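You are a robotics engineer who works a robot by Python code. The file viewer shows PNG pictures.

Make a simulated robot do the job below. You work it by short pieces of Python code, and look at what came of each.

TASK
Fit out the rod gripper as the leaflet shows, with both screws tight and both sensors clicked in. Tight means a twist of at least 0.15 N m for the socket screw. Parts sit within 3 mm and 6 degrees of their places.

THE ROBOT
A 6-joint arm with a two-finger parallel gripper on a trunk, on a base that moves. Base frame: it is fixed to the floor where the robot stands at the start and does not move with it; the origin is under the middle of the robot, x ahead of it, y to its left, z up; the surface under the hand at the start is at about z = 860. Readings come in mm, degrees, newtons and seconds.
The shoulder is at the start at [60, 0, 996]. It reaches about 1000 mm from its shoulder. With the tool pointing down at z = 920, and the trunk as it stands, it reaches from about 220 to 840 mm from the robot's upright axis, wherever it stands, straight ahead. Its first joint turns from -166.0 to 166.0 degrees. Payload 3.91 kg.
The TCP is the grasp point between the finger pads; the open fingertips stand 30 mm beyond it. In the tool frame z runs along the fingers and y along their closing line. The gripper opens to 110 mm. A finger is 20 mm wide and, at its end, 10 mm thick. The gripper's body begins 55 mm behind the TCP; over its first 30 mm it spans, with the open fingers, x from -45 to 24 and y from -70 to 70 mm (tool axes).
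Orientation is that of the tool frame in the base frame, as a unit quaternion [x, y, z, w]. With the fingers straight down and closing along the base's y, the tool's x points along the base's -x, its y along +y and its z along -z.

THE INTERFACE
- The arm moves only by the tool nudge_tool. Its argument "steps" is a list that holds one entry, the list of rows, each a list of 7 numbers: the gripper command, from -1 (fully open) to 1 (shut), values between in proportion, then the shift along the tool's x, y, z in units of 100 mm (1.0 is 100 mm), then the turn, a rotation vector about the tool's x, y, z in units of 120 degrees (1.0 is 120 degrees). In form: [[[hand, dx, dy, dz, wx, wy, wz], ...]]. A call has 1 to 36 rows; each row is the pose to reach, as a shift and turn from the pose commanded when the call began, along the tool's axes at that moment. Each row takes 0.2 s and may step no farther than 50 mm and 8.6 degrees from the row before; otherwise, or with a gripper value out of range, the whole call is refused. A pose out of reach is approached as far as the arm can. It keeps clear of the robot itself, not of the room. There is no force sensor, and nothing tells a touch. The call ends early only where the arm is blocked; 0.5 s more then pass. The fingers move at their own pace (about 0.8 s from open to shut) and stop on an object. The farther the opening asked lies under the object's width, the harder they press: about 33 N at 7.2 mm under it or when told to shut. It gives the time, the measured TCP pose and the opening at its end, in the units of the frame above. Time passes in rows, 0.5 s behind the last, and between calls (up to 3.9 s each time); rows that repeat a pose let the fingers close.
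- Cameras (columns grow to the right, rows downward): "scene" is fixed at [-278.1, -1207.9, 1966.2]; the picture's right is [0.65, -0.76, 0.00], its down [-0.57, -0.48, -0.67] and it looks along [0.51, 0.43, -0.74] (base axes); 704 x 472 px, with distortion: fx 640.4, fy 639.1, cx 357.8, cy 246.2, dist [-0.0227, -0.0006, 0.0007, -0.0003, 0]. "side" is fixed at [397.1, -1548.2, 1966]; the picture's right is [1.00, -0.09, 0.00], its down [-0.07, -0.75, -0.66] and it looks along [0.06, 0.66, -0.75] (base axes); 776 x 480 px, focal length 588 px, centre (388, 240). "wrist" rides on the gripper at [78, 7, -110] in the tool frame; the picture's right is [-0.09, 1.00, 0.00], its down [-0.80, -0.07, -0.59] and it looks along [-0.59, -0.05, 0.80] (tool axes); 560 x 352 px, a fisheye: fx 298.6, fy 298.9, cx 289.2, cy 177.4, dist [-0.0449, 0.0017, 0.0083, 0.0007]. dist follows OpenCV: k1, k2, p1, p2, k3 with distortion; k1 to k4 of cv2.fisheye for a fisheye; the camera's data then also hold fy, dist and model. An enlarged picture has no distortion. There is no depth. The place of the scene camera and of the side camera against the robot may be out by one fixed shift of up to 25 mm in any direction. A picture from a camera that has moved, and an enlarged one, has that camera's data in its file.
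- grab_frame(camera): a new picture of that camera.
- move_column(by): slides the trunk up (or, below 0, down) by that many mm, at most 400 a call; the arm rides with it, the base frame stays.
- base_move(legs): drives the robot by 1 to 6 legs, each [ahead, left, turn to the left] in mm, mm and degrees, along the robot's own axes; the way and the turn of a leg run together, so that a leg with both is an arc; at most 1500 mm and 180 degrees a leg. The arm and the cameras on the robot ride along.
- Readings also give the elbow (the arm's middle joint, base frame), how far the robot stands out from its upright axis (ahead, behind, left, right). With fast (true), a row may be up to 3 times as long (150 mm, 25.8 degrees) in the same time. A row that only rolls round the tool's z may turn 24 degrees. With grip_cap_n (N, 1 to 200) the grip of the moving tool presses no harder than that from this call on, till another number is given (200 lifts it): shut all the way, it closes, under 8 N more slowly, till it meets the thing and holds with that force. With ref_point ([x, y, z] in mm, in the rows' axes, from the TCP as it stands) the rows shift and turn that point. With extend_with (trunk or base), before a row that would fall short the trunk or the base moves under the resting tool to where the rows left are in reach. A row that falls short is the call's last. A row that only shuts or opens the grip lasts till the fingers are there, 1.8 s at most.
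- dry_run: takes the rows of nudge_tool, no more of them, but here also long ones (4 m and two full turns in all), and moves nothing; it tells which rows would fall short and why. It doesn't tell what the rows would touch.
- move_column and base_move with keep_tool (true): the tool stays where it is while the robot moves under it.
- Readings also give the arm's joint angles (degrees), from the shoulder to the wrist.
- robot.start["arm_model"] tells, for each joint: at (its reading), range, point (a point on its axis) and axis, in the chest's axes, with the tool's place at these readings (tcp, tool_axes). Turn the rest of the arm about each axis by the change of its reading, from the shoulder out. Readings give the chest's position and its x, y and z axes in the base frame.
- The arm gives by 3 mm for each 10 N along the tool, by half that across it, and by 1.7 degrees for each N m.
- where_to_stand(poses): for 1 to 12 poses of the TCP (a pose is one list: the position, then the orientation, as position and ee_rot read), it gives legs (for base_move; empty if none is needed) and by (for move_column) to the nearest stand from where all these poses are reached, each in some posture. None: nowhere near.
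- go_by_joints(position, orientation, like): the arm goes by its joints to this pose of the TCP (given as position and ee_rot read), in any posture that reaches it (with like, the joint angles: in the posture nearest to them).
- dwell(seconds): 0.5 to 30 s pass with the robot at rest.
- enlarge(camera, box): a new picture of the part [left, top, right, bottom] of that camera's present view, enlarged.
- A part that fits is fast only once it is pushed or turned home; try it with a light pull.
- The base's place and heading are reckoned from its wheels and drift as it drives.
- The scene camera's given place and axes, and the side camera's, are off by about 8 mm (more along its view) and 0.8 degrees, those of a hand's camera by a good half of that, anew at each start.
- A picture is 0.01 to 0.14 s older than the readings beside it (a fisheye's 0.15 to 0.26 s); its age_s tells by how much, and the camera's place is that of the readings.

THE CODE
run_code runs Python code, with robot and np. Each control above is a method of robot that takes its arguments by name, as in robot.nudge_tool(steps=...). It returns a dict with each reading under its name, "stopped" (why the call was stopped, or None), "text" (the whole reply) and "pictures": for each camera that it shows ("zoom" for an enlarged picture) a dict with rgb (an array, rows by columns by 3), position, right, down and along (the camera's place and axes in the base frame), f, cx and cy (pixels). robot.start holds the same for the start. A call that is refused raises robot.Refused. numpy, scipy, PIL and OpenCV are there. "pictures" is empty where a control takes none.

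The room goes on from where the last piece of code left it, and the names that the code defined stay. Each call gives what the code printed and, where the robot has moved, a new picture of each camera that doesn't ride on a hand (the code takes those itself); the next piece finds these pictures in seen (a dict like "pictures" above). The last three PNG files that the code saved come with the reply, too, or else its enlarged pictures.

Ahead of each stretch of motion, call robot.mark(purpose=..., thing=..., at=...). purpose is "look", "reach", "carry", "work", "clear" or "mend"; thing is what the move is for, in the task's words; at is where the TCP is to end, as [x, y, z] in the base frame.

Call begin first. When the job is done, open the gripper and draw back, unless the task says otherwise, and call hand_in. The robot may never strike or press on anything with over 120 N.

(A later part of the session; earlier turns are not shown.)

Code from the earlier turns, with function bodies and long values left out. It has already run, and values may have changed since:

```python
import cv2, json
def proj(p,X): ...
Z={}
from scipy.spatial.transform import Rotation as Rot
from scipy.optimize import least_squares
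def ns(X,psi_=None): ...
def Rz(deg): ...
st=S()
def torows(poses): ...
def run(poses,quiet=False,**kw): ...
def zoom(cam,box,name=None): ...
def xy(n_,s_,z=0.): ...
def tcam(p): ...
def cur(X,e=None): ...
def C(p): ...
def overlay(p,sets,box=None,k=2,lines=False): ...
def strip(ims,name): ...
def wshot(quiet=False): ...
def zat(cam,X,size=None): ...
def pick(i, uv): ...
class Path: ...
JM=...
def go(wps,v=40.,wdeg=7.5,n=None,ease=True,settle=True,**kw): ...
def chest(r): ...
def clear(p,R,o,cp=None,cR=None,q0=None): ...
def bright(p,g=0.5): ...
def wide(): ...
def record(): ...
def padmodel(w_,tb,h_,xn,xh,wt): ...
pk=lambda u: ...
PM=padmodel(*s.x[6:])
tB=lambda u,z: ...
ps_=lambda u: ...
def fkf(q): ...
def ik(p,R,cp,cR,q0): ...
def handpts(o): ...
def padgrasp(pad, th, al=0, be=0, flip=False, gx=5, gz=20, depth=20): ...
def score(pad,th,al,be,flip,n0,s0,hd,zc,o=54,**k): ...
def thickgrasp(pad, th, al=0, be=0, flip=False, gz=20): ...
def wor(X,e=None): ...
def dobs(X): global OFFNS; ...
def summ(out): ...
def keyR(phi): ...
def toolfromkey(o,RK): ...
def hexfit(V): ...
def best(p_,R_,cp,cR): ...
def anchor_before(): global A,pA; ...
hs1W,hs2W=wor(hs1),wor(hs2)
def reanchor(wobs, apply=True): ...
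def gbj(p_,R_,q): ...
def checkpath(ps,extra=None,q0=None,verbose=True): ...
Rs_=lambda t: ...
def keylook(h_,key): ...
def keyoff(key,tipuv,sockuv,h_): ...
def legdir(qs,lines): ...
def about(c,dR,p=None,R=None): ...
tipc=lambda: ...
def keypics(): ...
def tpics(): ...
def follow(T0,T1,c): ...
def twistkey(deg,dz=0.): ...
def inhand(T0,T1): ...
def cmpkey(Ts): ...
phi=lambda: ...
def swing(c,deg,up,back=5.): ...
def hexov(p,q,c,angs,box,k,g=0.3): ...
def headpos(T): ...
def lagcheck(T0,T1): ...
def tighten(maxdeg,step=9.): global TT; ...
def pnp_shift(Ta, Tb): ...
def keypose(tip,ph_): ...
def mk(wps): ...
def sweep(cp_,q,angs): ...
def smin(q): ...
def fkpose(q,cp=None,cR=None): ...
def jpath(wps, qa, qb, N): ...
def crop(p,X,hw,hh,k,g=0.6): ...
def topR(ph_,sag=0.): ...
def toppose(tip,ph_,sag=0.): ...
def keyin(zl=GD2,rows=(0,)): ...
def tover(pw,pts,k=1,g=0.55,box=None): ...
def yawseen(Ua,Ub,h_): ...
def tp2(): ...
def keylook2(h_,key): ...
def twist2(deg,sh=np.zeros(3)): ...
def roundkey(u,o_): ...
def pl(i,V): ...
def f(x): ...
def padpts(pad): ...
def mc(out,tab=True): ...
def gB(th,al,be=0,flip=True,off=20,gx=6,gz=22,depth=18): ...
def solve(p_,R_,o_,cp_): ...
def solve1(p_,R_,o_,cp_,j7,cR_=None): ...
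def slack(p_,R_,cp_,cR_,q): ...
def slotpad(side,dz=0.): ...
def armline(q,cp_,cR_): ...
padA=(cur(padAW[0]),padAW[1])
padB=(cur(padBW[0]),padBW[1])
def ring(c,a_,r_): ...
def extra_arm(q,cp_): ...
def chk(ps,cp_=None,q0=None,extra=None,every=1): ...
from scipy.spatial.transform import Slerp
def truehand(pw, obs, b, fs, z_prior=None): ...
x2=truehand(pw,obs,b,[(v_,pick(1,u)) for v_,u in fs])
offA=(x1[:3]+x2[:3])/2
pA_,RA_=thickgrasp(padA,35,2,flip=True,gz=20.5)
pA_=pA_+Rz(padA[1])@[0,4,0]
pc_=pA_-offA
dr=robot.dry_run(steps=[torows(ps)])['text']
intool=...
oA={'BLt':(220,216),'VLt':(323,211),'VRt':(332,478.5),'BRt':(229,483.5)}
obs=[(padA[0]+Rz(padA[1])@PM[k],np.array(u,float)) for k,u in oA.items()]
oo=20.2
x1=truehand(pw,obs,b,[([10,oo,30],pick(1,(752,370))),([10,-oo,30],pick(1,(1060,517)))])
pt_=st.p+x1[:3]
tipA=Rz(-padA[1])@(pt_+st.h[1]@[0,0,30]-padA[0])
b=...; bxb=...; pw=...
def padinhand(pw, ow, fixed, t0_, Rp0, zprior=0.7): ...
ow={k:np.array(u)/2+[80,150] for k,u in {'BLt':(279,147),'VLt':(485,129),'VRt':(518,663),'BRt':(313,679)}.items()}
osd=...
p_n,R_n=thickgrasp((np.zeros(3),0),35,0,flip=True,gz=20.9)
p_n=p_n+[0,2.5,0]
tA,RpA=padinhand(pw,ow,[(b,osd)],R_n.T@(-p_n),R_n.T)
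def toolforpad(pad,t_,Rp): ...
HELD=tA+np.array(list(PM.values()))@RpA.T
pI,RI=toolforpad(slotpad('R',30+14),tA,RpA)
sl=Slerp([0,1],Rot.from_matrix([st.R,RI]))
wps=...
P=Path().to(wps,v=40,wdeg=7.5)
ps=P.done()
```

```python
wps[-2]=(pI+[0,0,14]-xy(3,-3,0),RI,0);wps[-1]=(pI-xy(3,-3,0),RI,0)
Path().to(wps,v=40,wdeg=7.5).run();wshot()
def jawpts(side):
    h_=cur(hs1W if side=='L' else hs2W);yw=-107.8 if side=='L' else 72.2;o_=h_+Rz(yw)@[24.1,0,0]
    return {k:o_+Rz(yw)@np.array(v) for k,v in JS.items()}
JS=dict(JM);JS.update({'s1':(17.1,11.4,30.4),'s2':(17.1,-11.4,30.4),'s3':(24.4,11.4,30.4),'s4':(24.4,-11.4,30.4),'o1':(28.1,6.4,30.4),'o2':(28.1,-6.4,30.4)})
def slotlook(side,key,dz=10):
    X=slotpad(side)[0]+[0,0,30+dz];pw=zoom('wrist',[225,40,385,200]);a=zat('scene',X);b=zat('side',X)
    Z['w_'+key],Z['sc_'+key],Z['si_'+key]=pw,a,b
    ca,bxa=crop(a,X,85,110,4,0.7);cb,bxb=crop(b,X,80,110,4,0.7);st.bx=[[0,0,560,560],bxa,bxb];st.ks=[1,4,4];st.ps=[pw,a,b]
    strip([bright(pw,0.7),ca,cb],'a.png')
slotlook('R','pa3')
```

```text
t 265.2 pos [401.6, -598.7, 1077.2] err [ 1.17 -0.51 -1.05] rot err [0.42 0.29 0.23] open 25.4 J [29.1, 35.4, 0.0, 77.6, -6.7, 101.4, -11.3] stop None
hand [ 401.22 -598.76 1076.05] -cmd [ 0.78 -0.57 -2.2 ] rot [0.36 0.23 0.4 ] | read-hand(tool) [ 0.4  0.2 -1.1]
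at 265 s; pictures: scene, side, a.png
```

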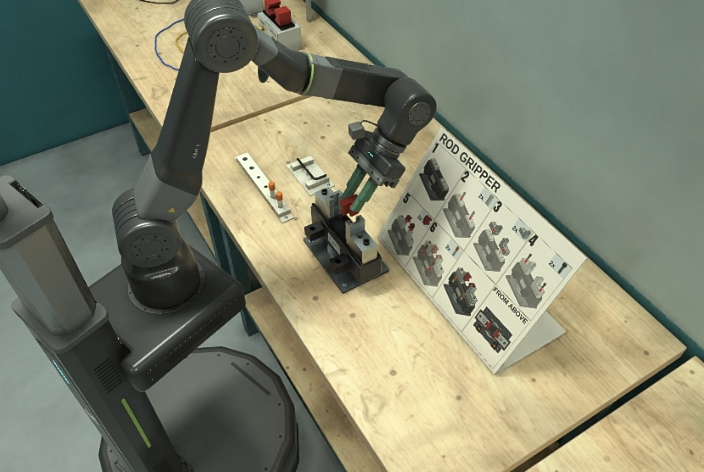

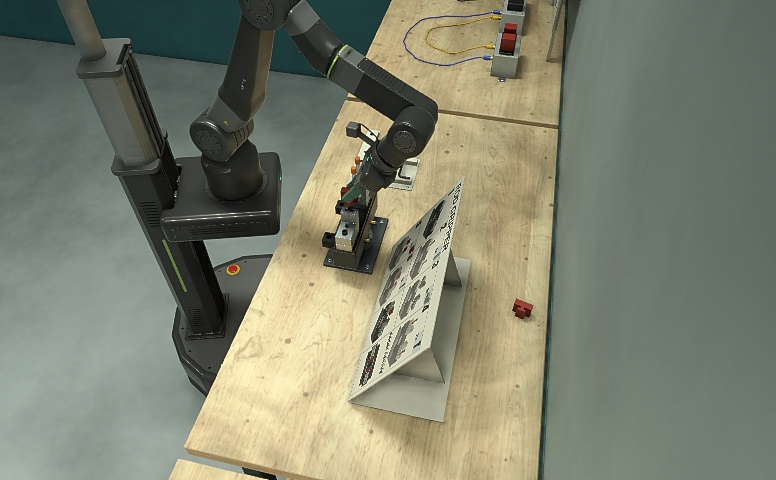

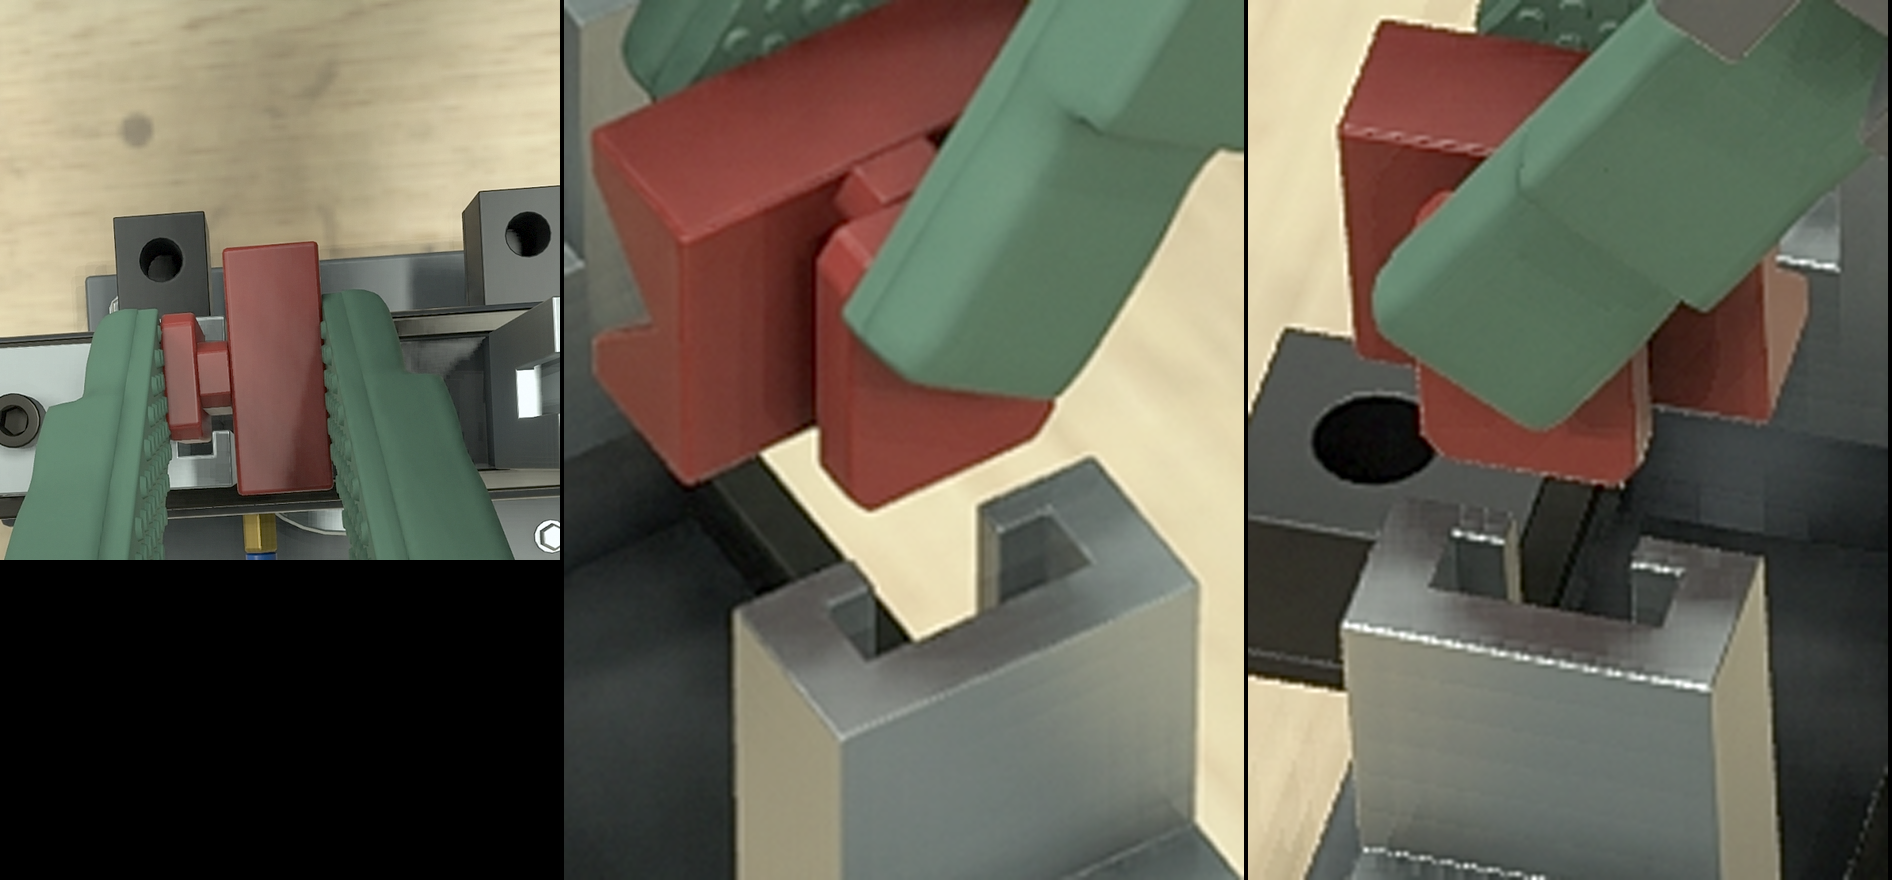

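```python
def relfit(side,padobs,jawobs,wr=None,rp=3.):
    J_=jawpts(side);sp=slotpad(side);Rj=Rz(sp[1])
    cams={i:C(st.ps[i]) for i in padobs if i>0}
    def f(x):
        r_=[];Rj_=Rz(x[6]);Rp=Rj_@Rj@Rot.from_rotvec(x[3:6],degrees=True).as_matrix();o_=sp[0]+Rj_@Rj@x[:3]
        for i,q in cams.items():
            Pj=np.array([sp[0]+Rj_@(J_[k]-sp[0]) for k in jawobs[i]]);Pp=o_+np.array([PM[k] for k in padobs[i]])@Rp.T
            e=proj(q,np.vstack([Pj,Pp]))-np.array([pick(i,u) for u in list(jawobs[i].values())+list(padobs[i].values())]);r_.append((e-e.mean(0)).ravel()/0.5)
        if wr is not None:
            t_,Rp_=wr;Rt_=Rp@Rp_.T;pt_=o_-Rt_@t_;Pj=np.array([sp[0]+Rj_@(J_[k]-sp[0]) for k in jawobs[0]])
            r_.append((proj(tcam(st.ps[0]),(Pj-pt_)@Rt_)-np.array([pick(0,u) for u in jawobs[0].values()])).ravel()/2.)
        return np.r_[np.concatenate(r_),x[3:6]/rp,x[6]/0.5]
    s=least_squares(f,[0,0,40,0,0,0,0],loss='soft_l1');print('pad rel. to home (jaw axes)',s.x[:3].round(2),'rot',s.x[3:6].round(2),'jaw yaw',s.x[6].round(2),'rms',np.sqrt(np.mean(f(s.x)**2)).round(2),'max',np.abs(f(s.x)).max().round(1));return s.x
po={1:{'VLt':(593,131),'BLt':(681,241),'BL0':(692,487),'VL0':(594,370),'TbL0':(872,510),'TbR0':(1035,438)},2:{'VLt':(1381,20),'BLt':(1340,124),'BL0':(1359,358),'BR0':(1768,424),'TbL0':(1440,460),'TbR0':(1622,487)}}
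jo={1:{'dt':(734,610),'et':(842,738),'ft':(1198,582),'ct':(1091,457),'s1':(868,660),'s2':(1094,561),'s3':(824,604),'s4':(1051,509)},2:{'et':(1343,624),'ft':(1712,687),'ct':(1762,559),'dt':(1396,499),'s1':(1428,587),'s2':(1661,626),'s4':(1686,570),'s3':(1454,533)},0:{'ct':(233,486),'s2':(179,457),'s4':(216,455),'o2':(231,431)}}
xr=relfit('R',po,jo);xr2=relfit('R',po,jo,(tA,RpA))
```

```text
pad rel. to home (jaw axes) [ 1.38  1.33 44.89] rot [-0.04  0.13  0.36] jaw yaw -0.56 rms 1.17 max 3.3
pad rel. to home (jaw axes) [ 1.37  1.46 44.88] rot [0.3  0.26 0.71] jaw yaw -0.59 rms 1.13 max 3.6
at 265 s; pictures: none, as the robot has not moved
```

```python
Rj=Rz(72.2-0.57);c_=st.p+st.R@tA
p1,R1=about(c_,Rz(-0.45));p1=p1-Rj@[1.38,1.4,44.9-31.8]
go([(p1+[0,0,5],R1,0),(p1,R1,0)],v=6);wshot();slotlook('R','pa4',2)
```

```text
t 266.7 pos [401.1, -600.9, 1063.9] err [-0.21 -0.85 -1.25] rot err [0.26 0.2  0.25] open 25.4 J [29.4, 36.5, 0.0, 78.0, -6.5, 99.9, -10.9] stop None
hand [ 401.01 -601.56 1062.75] -cmd [-0.3  -1.51 -2.4 ] rot [0.4  0.29 0.35] | read-hand(tool) [ 0.7  0.7 -0.9]
at 267 s; pictures: scene, side, a.png
```

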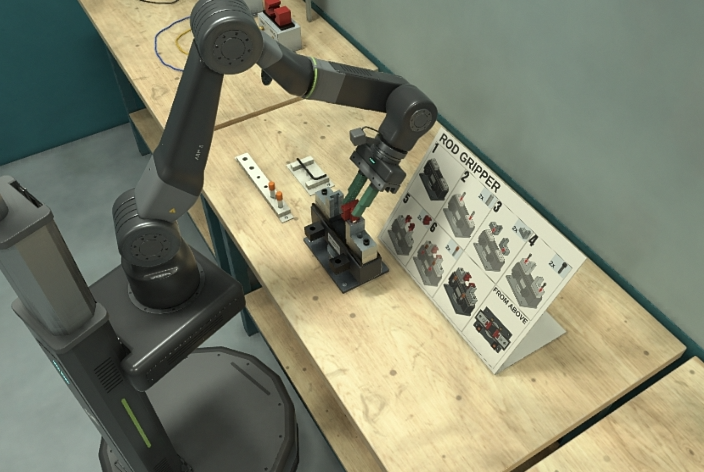

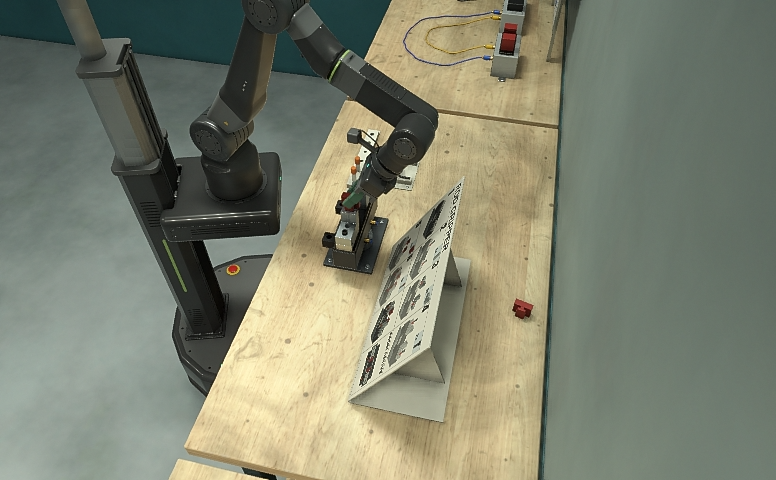

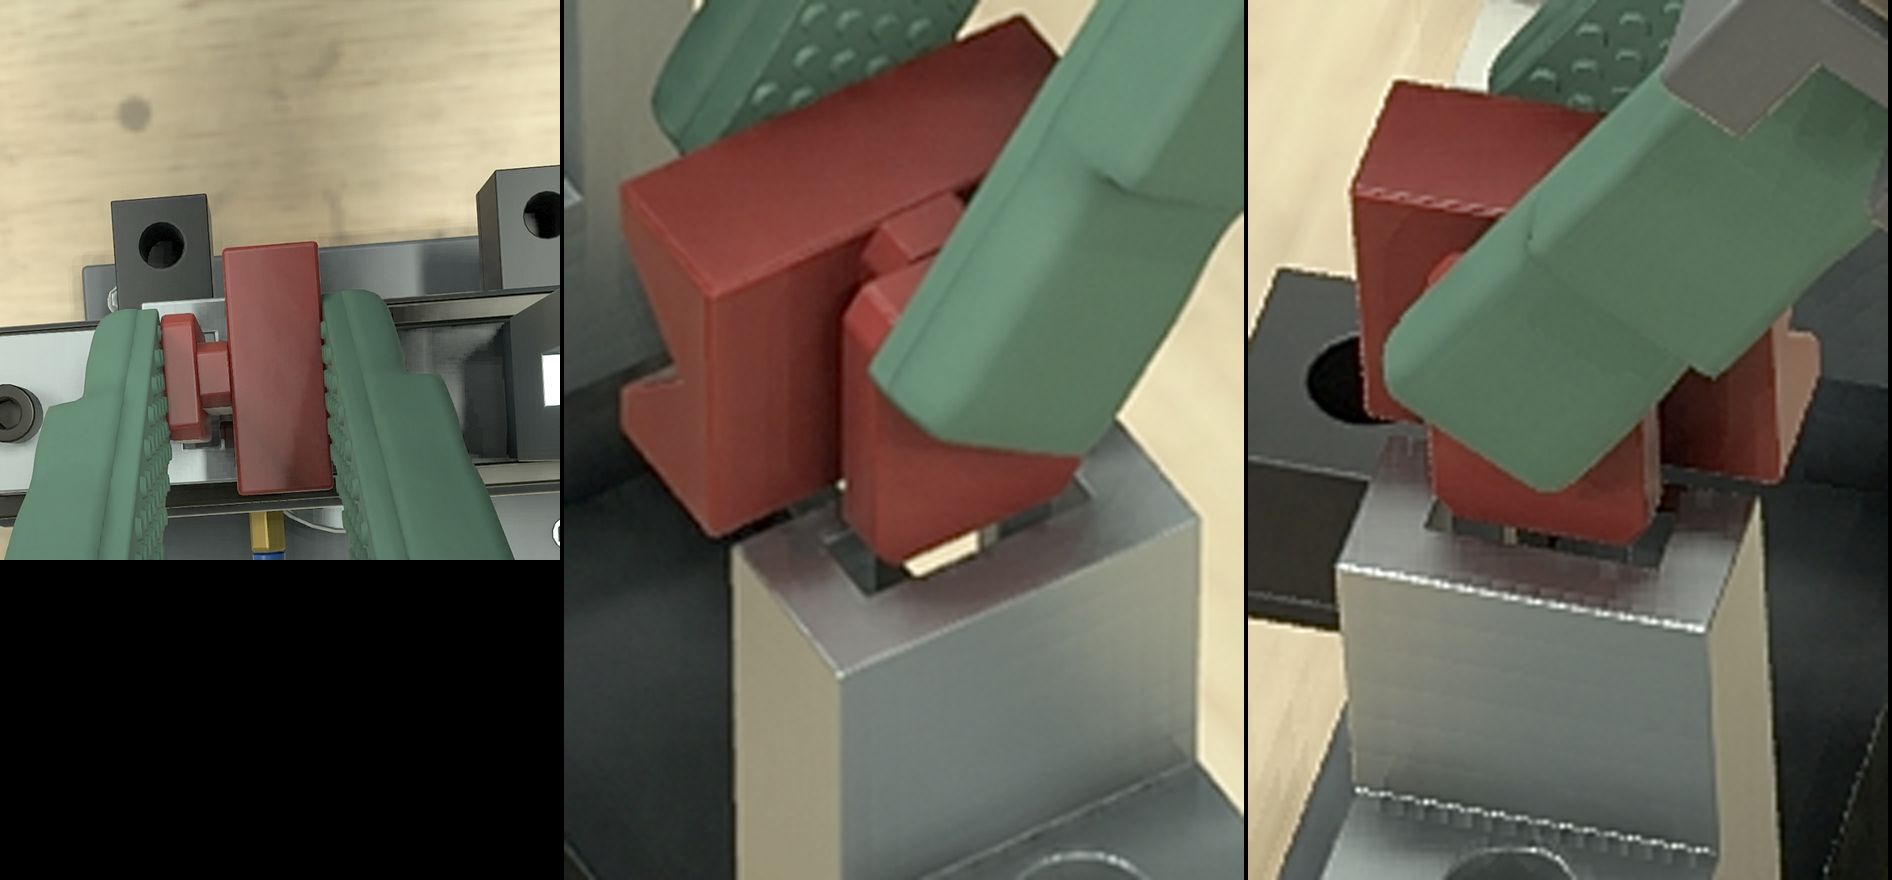

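```python
po={1:{'VLt':(621,187),'BLt':(710,297),'BL0':(718,541),'VL0':(621,424),'VRt':(1021,15),'TbL0':(897,566),'TbR0':(1060,494)},2:{'VLt':(1394,81),'BLt':(1352,186),'BL0':(1369,417),'BR0':(1778,483),'TbL0':(1451,519),'TbR0':(1632,546)}}
jo={1:{'dt':(732,547),'et':(841,675),'ft':(1198,518),'s1':(868,597),'s2':(1094,498),'s3':(823,540)},2:{'et':(1339,566),'ft':(1707,629),'ct':(1758,500),'dt':(1392,438),'s1':(1424,528),'s2':(1657,568),'s4':(1681,513)}}
xr=relfit('R',po,jo)
if np.abs(xr[:2]).max()<1.0:
    p1=st.p-Rj@[xr[0],xr[1],0]*0.8
    P=Path()
    for z_ in (1.5,4,7.5,11,14,15,15.05):P.row(p1-[0,0,z_*(xr[2]-16.8)/15])
    P.run();wshot();slotlook('R','pa5',2)
```

```text
pad rel. to home (jaw axes) [-0.75  0.05 31.37] rot [0.42 0.11 0.61] jaw yaw -0.54 rms 1.07 max 3.1
t 268.4 pos [401.2, -599.2, 1048.9] err [-0.34  0.29 -1.63] rot err [0.26 0.2  0.25] open 25.4 J [29.2, 37.5, 0.0, 79.1, -6.5, 97.9, -10.5] stop None
hand [ 400.   -599.2  1046.35] -cmd [-1.54  0.29 -4.17] rot [0.38 0.3  0.39] | read-hand(tool) [ 0.5  0.4 -2.7]
at 268 s; pictures: scene, side, a.png
```

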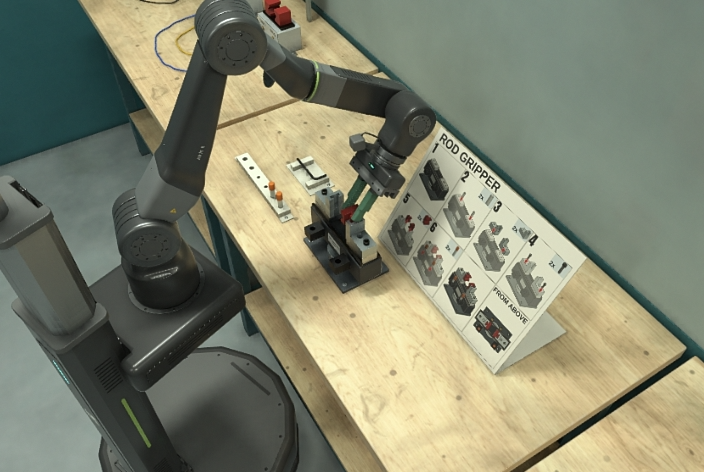

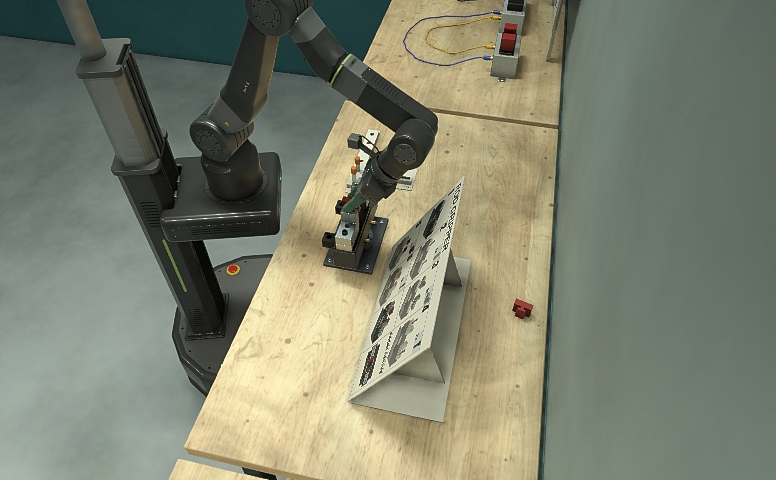

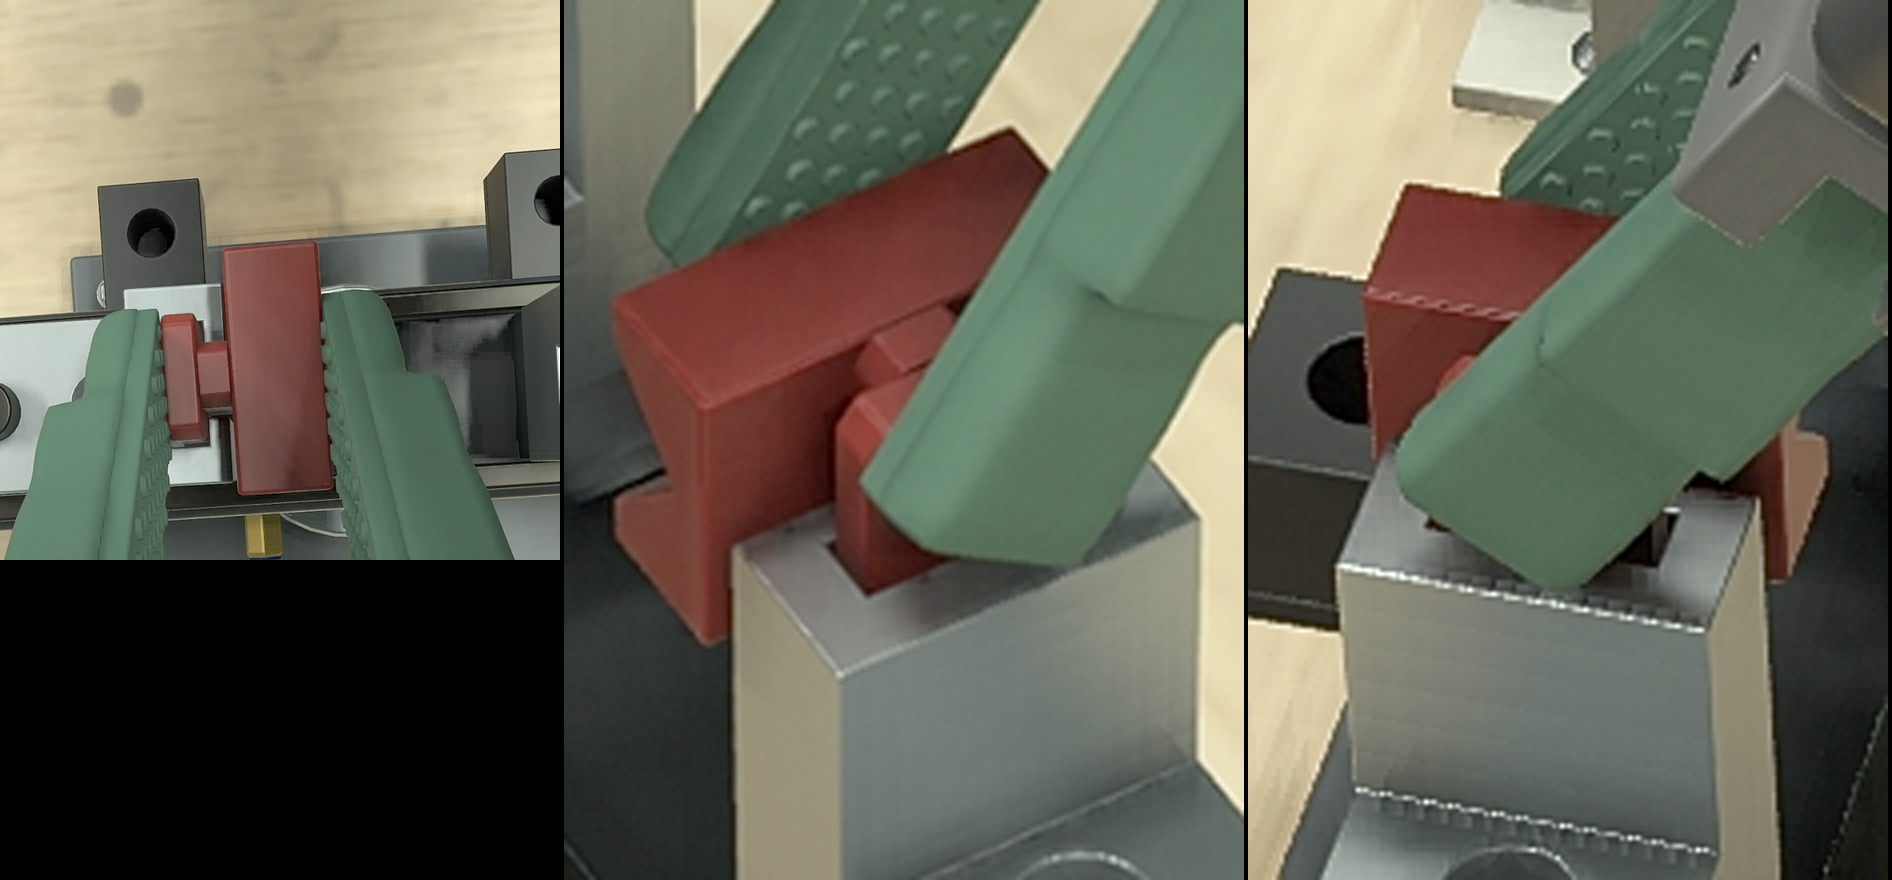

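```python
robot.mark(purpose='clear',thing='V pad in the right jaw',at=[float(v) for v in st.p+[0,0,6]])
p1=st.p.copy();Path().row(o=31).row(p1+[0,0,2],o=32).row(p1+[0,0,6]).row(p1+[0,0,6.05]).run();wshot();slotlook('R','pa6',-5)
```

```text
t 270.3 pos [400.5, -599.9, 1055.1] err [-1.04 -0.41 -1.48] rot err [0.41 0.43 0.21] open 31.7 J [29.3, 37.2, 0.0, 78.5, -6.5, 98.8, -10.8] stop None
hand [ 400.92 -599.67 1051.85] -cmd [-0.62 -0.18 -4.73] rot [0.44 0.32 0.25] | read-hand(tool) [ 2.1 -0.3 -2.5]
at 270 s; pictures: scene, side, a.png
```

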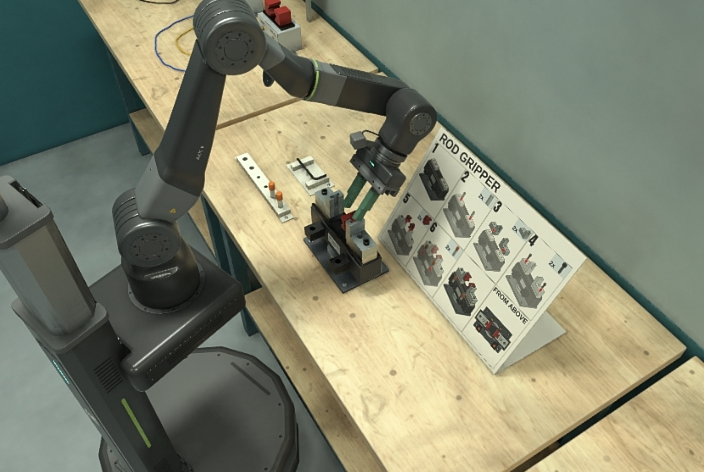

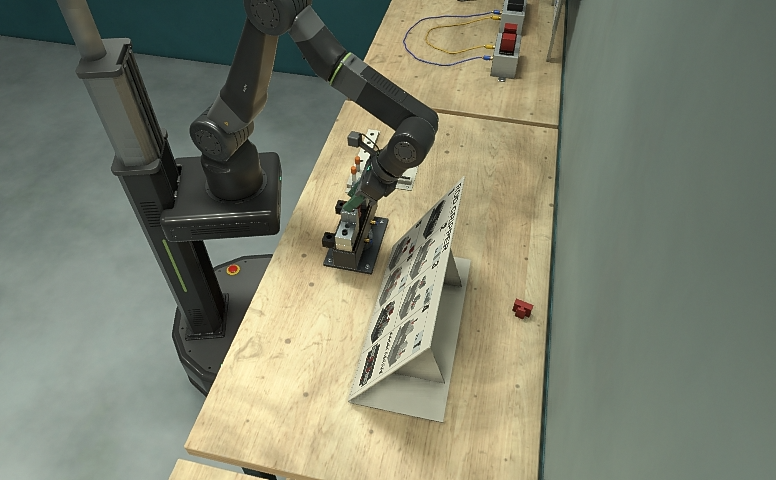

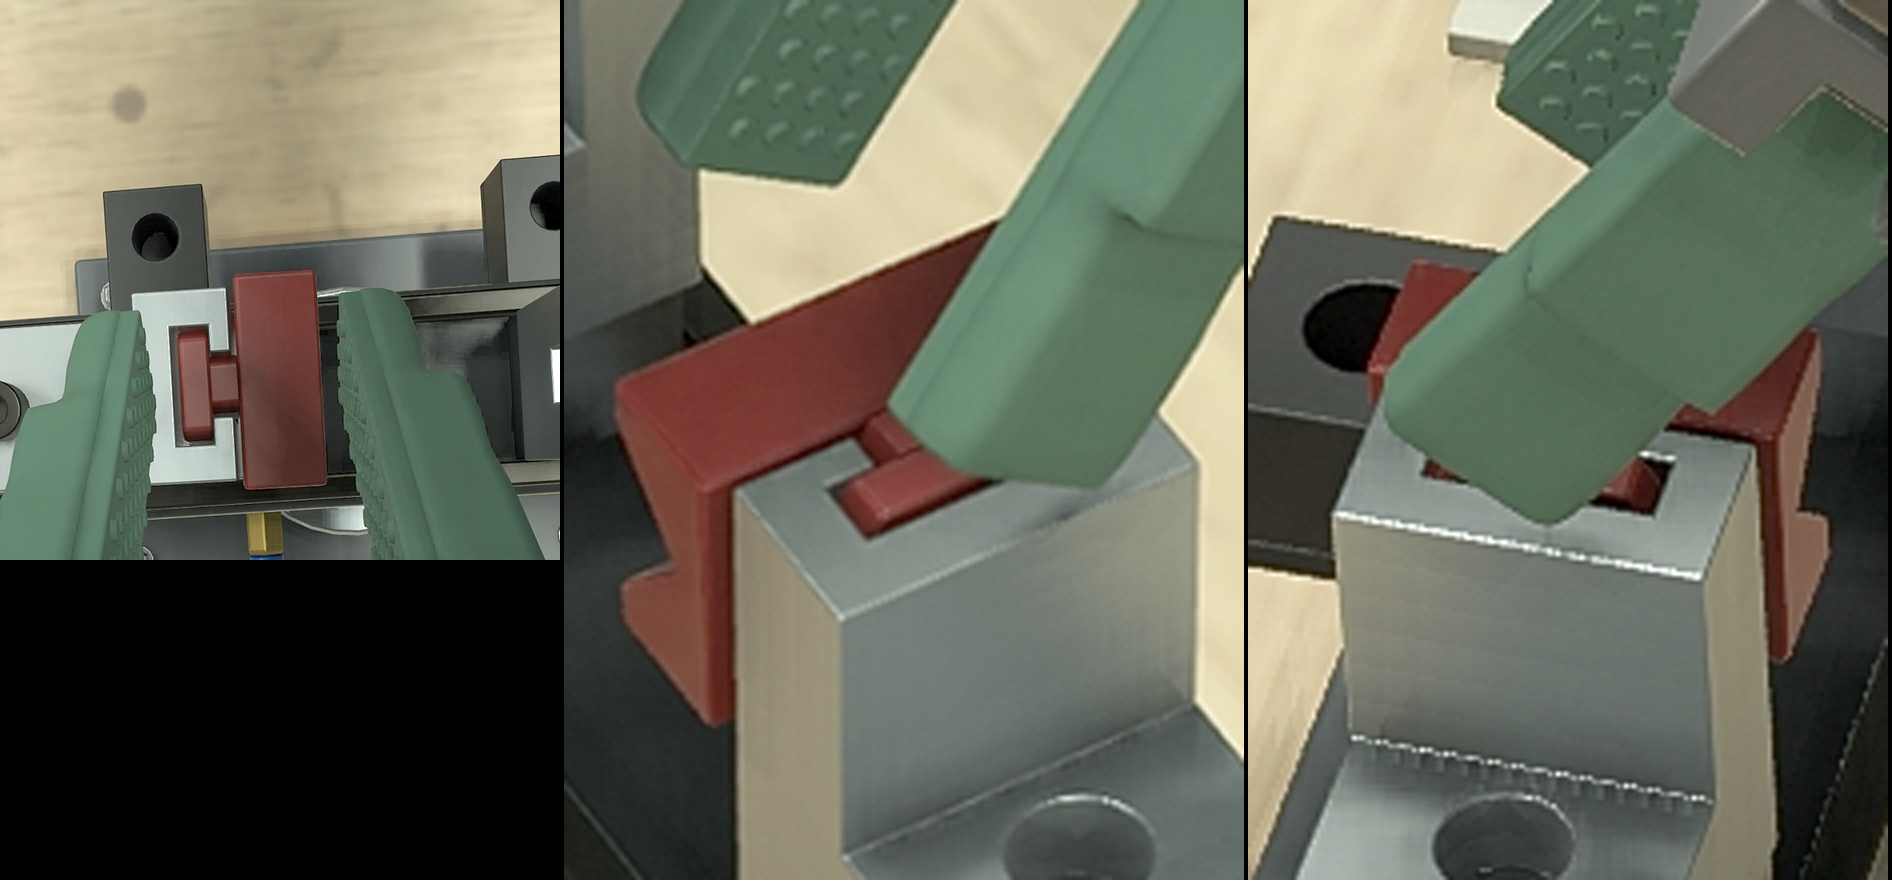

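```python
po={1:{'VLt':(615,385),'BLt':(702,494),'BL0':(713,726),'VL0':(622,613),'TbLt':(880,512)},2:{'VLt':(1413,262),'BLt':(1371,369),'BRt':(1776,437),'VRt':(1817,331),'BR0':(1786,662),'VR0':(1830,551)}}
jo={1:{'dt':(735,489),'et':(843,617),'ft':(1197,461),'s1':(869,539),'s3':(826,485)},2:{'et':(1336,514),'ft':(1702,577),'ct':(1752,448),'s1':(1421,476),'s2':(1653,516),'s4':(1678,460)}}
xr=relfit('R',po,jo)
L_=Z.get('leaf');print([k for k in Z.keys()][:40])
```

```text
pad rel. to home (jaw axes) [ 0.12  0.21 -0.55] rot [-0.29  1.29 -0.33] jaw yaw -0.54 rms 0.99 max 3.1
['sc_rack', 'sc_body', 'sc_j1', 'si_rack', 'si_body', 'si_j1', 'si_pads', 'si_j2', 'sc_j2', 'sc_h', 'si_h', 'w0_rack', 'w0_f1', 'w0_f2', 'sc_all', 'si_all', 'sc_leg', 'sc_wall', 'si_wall', 'sc_base', 'w1_a', 'sc_1', 'si_1', 'w1_b', 'w2', 'w3_a', 'w3_b', 'w3_c', 'sc_3', 'si_3', 'w_4', 'sc_4', 'si_4', 'w_5', 'sc_5', 'si_5', 'w_6', 'sc_6', 'si_6', 'w_6b']
at 270 s; pictures: none, as the robot has not moved
```

```python
cp,cR=chest(st.r)
pB_,RB_=gB(43,14.5,0,True,off=20.5,gz=22);offB=xy(4.3,-4.8,0)
q,e,out=clear(pB_,RB_,96,cp+offB,cR,[22,65,0,40,-30,70,-90]);print(q,e,slack(pB_,RB_,cp+offB,cR,q),{k:(round(v['leaf']),round(v['wall']),round(v['table'])) for k,v in out.items()})
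preB=pB_-RB_[:,2]*30+xy(-8,-38,10)
sl=Slerp([0,1],Rot.from_matrix([st.R,RB_]));print(np.degrees(Rot.from_matrix(RB_@st.R.T).magnitude()))
wps=[(st.p+[0,0,22]+xy(2,-8,0),sl(0.0).as_matrix(),36),(xy(590,370,1100),sl(0.15).as_matrix(),50),(xy(660,290,1100),sl(0.45).as_matrix(),70),(xy(780,275,1050),sl(0.8).as_matrix(),90),(xy(880,345,985),sl(0.96).as_matrix(),96),(preB-offB,RB_,96)]
P=Path().to(wps,v=40,wdeg=7.5);ps=P.done();chk([(p_+offB,R_,o_) for p_,R_,o_ in ps],cp+offB);print(len(ps));print(robot.dry_run(steps=[torows(ps)])['text'])
```

```text
[ 22.32  84.26   0.    19.73 -44.29  77.3  -82.96] 0.0005457705168772979 20 {'fore': (34, 41, 98), 'body': (67, 24, 54), 'cam': (116, 74, 140), 'neck': (108, 48, 90), 'fing': (57, 22, 6)}
89.61903034331094
[ 574.  435. 1074.] [ 29.  36.  77.  -6. 101. -10.] e0.0 dq2 sm138 leaf 110 fore wall 301 fore fix 26 fing postR tab 182 fing br 316 ua 267
[ 579.  412. 1090.] [ 25.  34.  77.  -7. 103. -11.] e0.0 dq3 sm139 leaf 114 body wall 298 fore fix 42 fing postR tab 198 fing br 324 ua 268
[ 591.  372. 1100.] [ 19.  34.  76.  -8. 104. -12.] e0.0 dq6 sm139 leaf 111 body wall 288 fore fix 52 fing postL tab 207 fing br 330 ua 269
[ 606.  345. 1100.] [ 14.  35.  75. -10. 105. -14.] e0.0 dq4 sm138 leaf 108 body wall 273 fore fix 61 fing postL tab 208 fing br 328 ua 268
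[ 623.  320. 1100.] [ 10.  37.  73. -12. 105. -17.] e0.0 dq4 sm135 leaf 103 body wall 259 fore fix 75 fing postL tab 208 fing br 327 ua 268
[ 642.  298. 1100.] [  7.  38.  71. -15. 105. -21.] e0.0 dq3 sm132 leaf 106 body wall 245 fore fix 93 fing postL tab 207 fing br 324 ua 266
[ 664.  285. 1100.] [  4.  41.  68. -18. 105. -25.] e0.0 dq4 sm127 leaf 101 fing wall 230 fore fix 109 fing jawL tab 207 fing br 320 ua 264
[ 690.  278. 1096.] [  3.  43.  65. -22. 105. -31.] e0.0 dq5 sm121 leaf 89 fing wall 214 fore fix 118 fing jawL tab 203 fing br 313 ua 260
[ 718.  273. 1085.] [  2.  46.  62. -25. 103. -37.] e0.0 dq5 sm115 leaf 78 fing wall 197 fore fix 126 fing jawL tab 193 fing br 303 ua 253
[ 747.  270. 1071.] [  2.  50.  59. -29. 100. -42.] e0.0 dq5 sm109 leaf 82 fing wall 181 fore fix 137 fing jawL tab 179 fing br 292 ua 245
[ 774.  270. 1056.] [  1.  53.  57. -32.  97. -48.] e0.0 dq5 sm103 leaf 99 fing wall 168 fore fix 152 fing jawL tab 164 fing br 282 ua 238
[ 801.  274. 1041.] [  2.  56.  54. -35.  94. -52.] e0.0 dq4 sm98 leaf 111 fing wall 152 fore fix 171 fing jawL tab 149 fing br 270 ua 228
[ 831.  289. 1023.] [  4.  59.  50. -37.  91. -57.] e0.0 dq4 sm92 leaf 100 fing wall 129 body fix 193 fing body tab 131 fing br 249 ua 213
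[ 861.  313. 1003.] [  6.  63.  46. -39.  88. -62.] e0.0 dq4 sm85 leaf 89 cam wall 104 body fix 212 fore jawL tab 112 fing br 225 ua 195
[884. 339. 985.] [  8.  66.  44. -42.  84. -66.] e0.0 dq4 sm80 leaf 77 cam wall 87 body fix 189 fore jawL tab 95 fing br 203 ua 179
[901. 367. 969.] [ 11.  69.  40. -42.  83. -69.] e0.0 dq3 sm75 leaf 79 cam wall 71 body fix 168 fore jawL tab 79 fing br 181 ua 161
[918. 397. 954.] [ 13.  72.  36. -43.  81. -72.] e0.0 dq4 sm70 leaf 77 fing wall 55 fing fix 148 fore jawL tab 64 fing br 159 ua 140
[933. 430. 939.] [ 16.  76.  31. -44.  80. -76.] e0.0 dq4 sm63 leaf 60 fing wall 40 fing fix 131 fore jawL tab 49 fing br 137 ua 118
[941. 451. 931.] [ 17.  78.  28. -44.  79. -78.] e0.0 dq3 sm59 leaf 57 fing wall 33 fing fix 123 fore jawL tab 41 fing br 124 ua 104
[943. 458. 928.] [ 18.  79.  27. -44.  79. -79.] e0.0 dq1 sm57 leaf 57 fing wall 30 fing fix 121 fore jawL tab 38 fing br 120 ua 99
[943. 459. 928.] [ 18.  79.  27. -44.  79. -79.] e0.0 dq0 sm57 leaf 57 fing wall 30 fing fix 121 fore jawL tab 38 fing br 120 ua 98
worst: e 0.0 leaf,wall,fix,table,br,ua [ 57.  31.  27.  38. 120.  98.]
21
every row is in reach
at 270 s; pictures: scene, side
```

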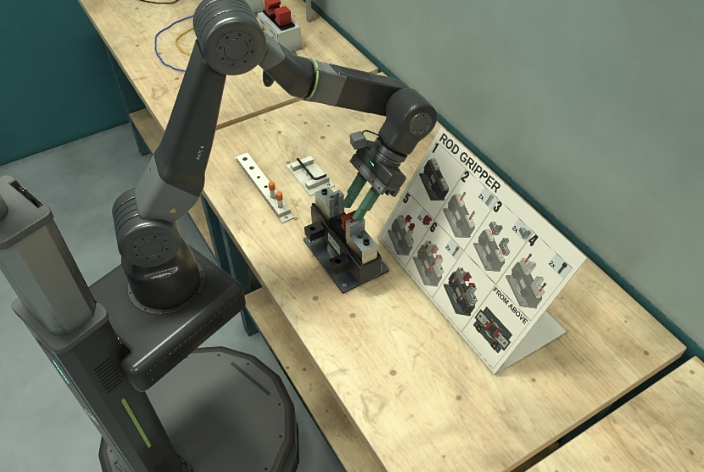

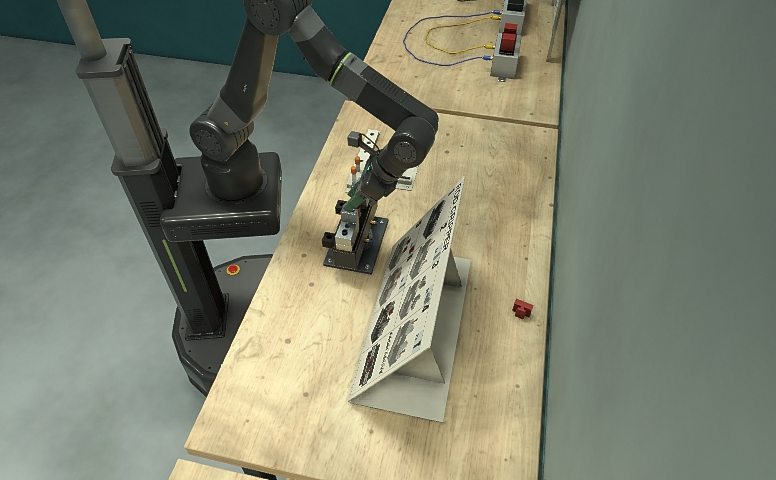

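```python
robot.mark(purpose='reach',thing='far V pad',at=[float(v) for v in pB_-offB])
run(ps);wshot()
pw=zat('wrist',padB[0]+[0,0,15],120);b=zat('side',(padB[0]+[0,0,15]+st.p+st.R@[0,0,30])/2);Z['w_pb0'],Z['si_pb0']=pw,b
oo=st.r['opening']/2;tips=np.array([st.p+offB+st.R@[x_,y_,30] for x_ in(-10,10) for y_ in(-oo,oo)])
strip([overlay(pw,[padpts(padB)],k=1),overlay(b,[padpts(padB),tips],[60,0,710,480],2)],'a.png')
```

```text
t 274.9 pos [747.6, -730.8, 925.2] err [-0.97  1.63 -2.94] rot err [ 0.16 -0.02  0.2 ] open 96.5 J [17.9, 78.1, 0.0, 28.1, -44.0, 78.6, -78.4] stop None
hand [ 747.07 -731.11  923.45] -cmd [-1.5   1.32 -4.69] rot [0.17 0.21 0.24] | read-hand(tool) [ 0.9 -0.4 -1.6]
at 275 s; pictures: scene, side, a.png
```

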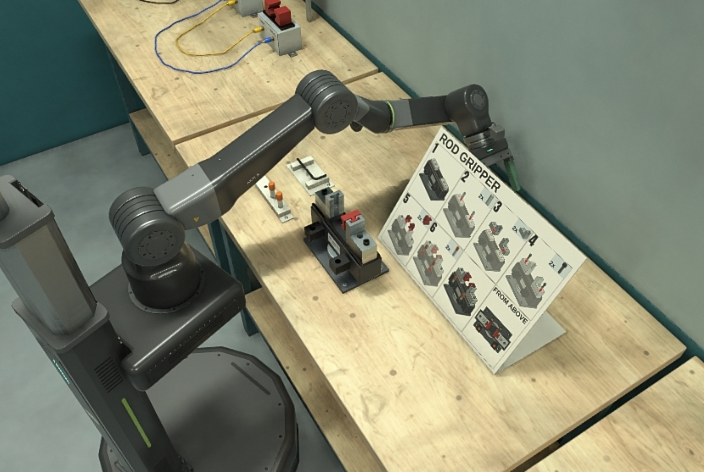

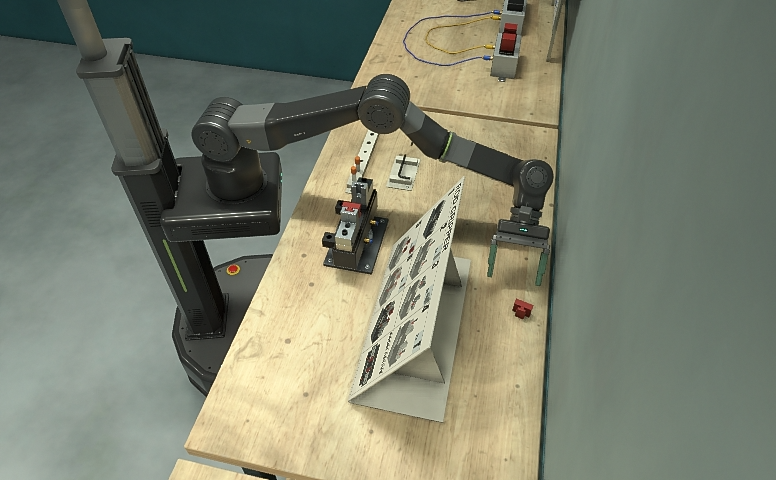

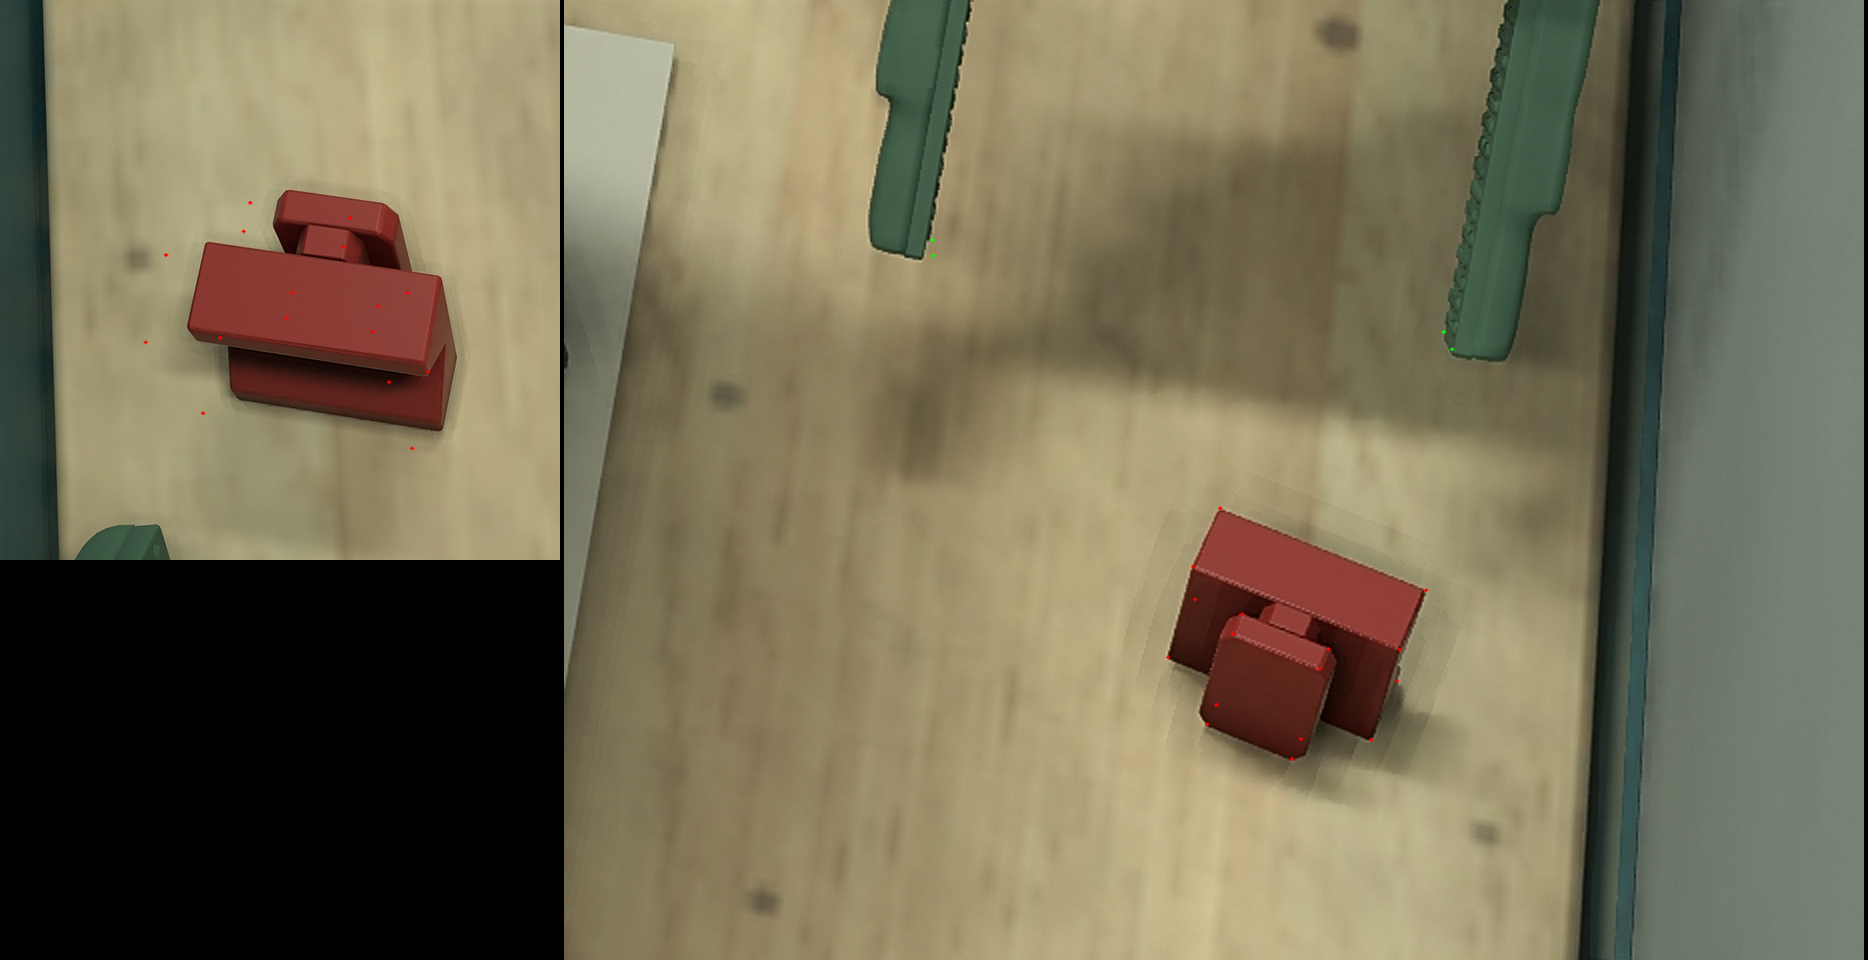

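```python
oB={'BRt':(206,241),'BLt':(442,276),'VLt':(426,363),'VRt':(187,328),'VL0':(442,431),'VR0':(236,399),'BL0':(457,355)}
st.bx=[[0,0,560,560],[60,0,710,480]];st.ks=[1,2]
obs=[(padB[0]+Rz(padB[1])@PM[k],np.array(u,float)) for k,u in oB.items()]
x1=truehand(pw,obs,b,[]);x2=truehand(pw,obs,b,[([10,oo+0.5,30],pick(1,(924,259))),([10,-oo-0.5,30],pick(1,(1455,356)))])
offB=(x1[:3]+x2[:3])/2;pc_=pB_-offB
wps=[(pc_-RB_[:,2]*20+xy(0,-12,2),RB_,96),(pc_+[0,0,0.5],RB_,96)]
P=Path().to(wps,v=22);ps=P.done();o_=chk([(p_+offB,R_,o_) for p_,R_,o_ in ps],cp+offB,every=2)
dr=robot.dry_run(steps=[torows(ps)])['text'];print(dr)
if 'every row' in dr and np.abs(x1[:3]-x2[:3]).max()<2:
    run(ps);wshot()
    pw=zat('wrist',padB[0]+[0,0,15]+xy(-10,0,0),170);b=zat('side',padB[0]+[0,0,25]);Z['w_pb1'],Z['si_pb1']=pw,b
    cb,bxb=crop(b,padB[0]+xy(-20,0,25),190,130,3,0.7)
    strip([tover(pw,intool(padB,pB_,RB_),g=0.7),cb],'a.png')
```

```text
true-cmd [ 4.36 -5.44 -0.42] rot [ 0.02  0.13 -0.57] res [-0.6  0.5  0.4  0.3 -0.6  0.3 -0.3 -1.2  0.5 -0.2  0.9 -0.6 -0.   0.6  0.1  0.4 -1.9]
true-cmd [ 4.32 -5.06 -1.05] rot [ 0.04  0.05 -0.52] res [-1.2  0.2  0.6  0.2 -0.5  0.5 -1.  -1.2  0.8  0.1  0.7 -0.5  0.4  0.6  1.3 -0.8 -0.6 -0.5  0.1  0.2 -1.7]
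[945. 465. 925.] [ 18.  79.  25. -44.  79. -80.] e0.0 dq2 sm55 leaf 58 fing wall 28 fing fix 119 fore jawL tab 35 fing br 116 ua 93
[951. 492. 913.] [ 20.  82.  21. -44.  79. -82.] e0.0 dq2 sm49 leaf 53 fore wall 22 fing fix 114 fore jawL tab 22 fing br 102 ua 72
[952. 514. 899.] [ 22.  84.  20. -44.  78. -83.] e0.0 dq0 sm47 leaf 36 fore wall 22 fing fix 111 fore jawL tab 8 fing br 91 ua 59
[951. 517. 897.] [ 22.  84.  20. -44.  77. -83.] e0.0 dq0 sm47 leaf 33 fore wall 22 fing fix 110 fore jawL tab 6 fing br 90 ua 57
worst: e 0.0 leaf,wall,fix,table,br,ua [ 34.  22. 111.   7.  90.  57.]
every row is in reach
t 276.4 pos [738.6, -788.4, 893.1] err [ 0.87  2.47 -4.34] rot err [ 0.16 -0.02  0.2 ] open 96.5 J [22.3, 83.7, 0.0, 20.9, -44.3, 76.8, -82.6] stop None
hand [ 737.68 -789.23  892.17] -cmd [-0.05  1.64 -5.27] rot [0.12 0.17 0.28] | read-hand(tool) [-0.1 -0.6 -1.4]
at 276 s; pictures: scene, side, a.png
```

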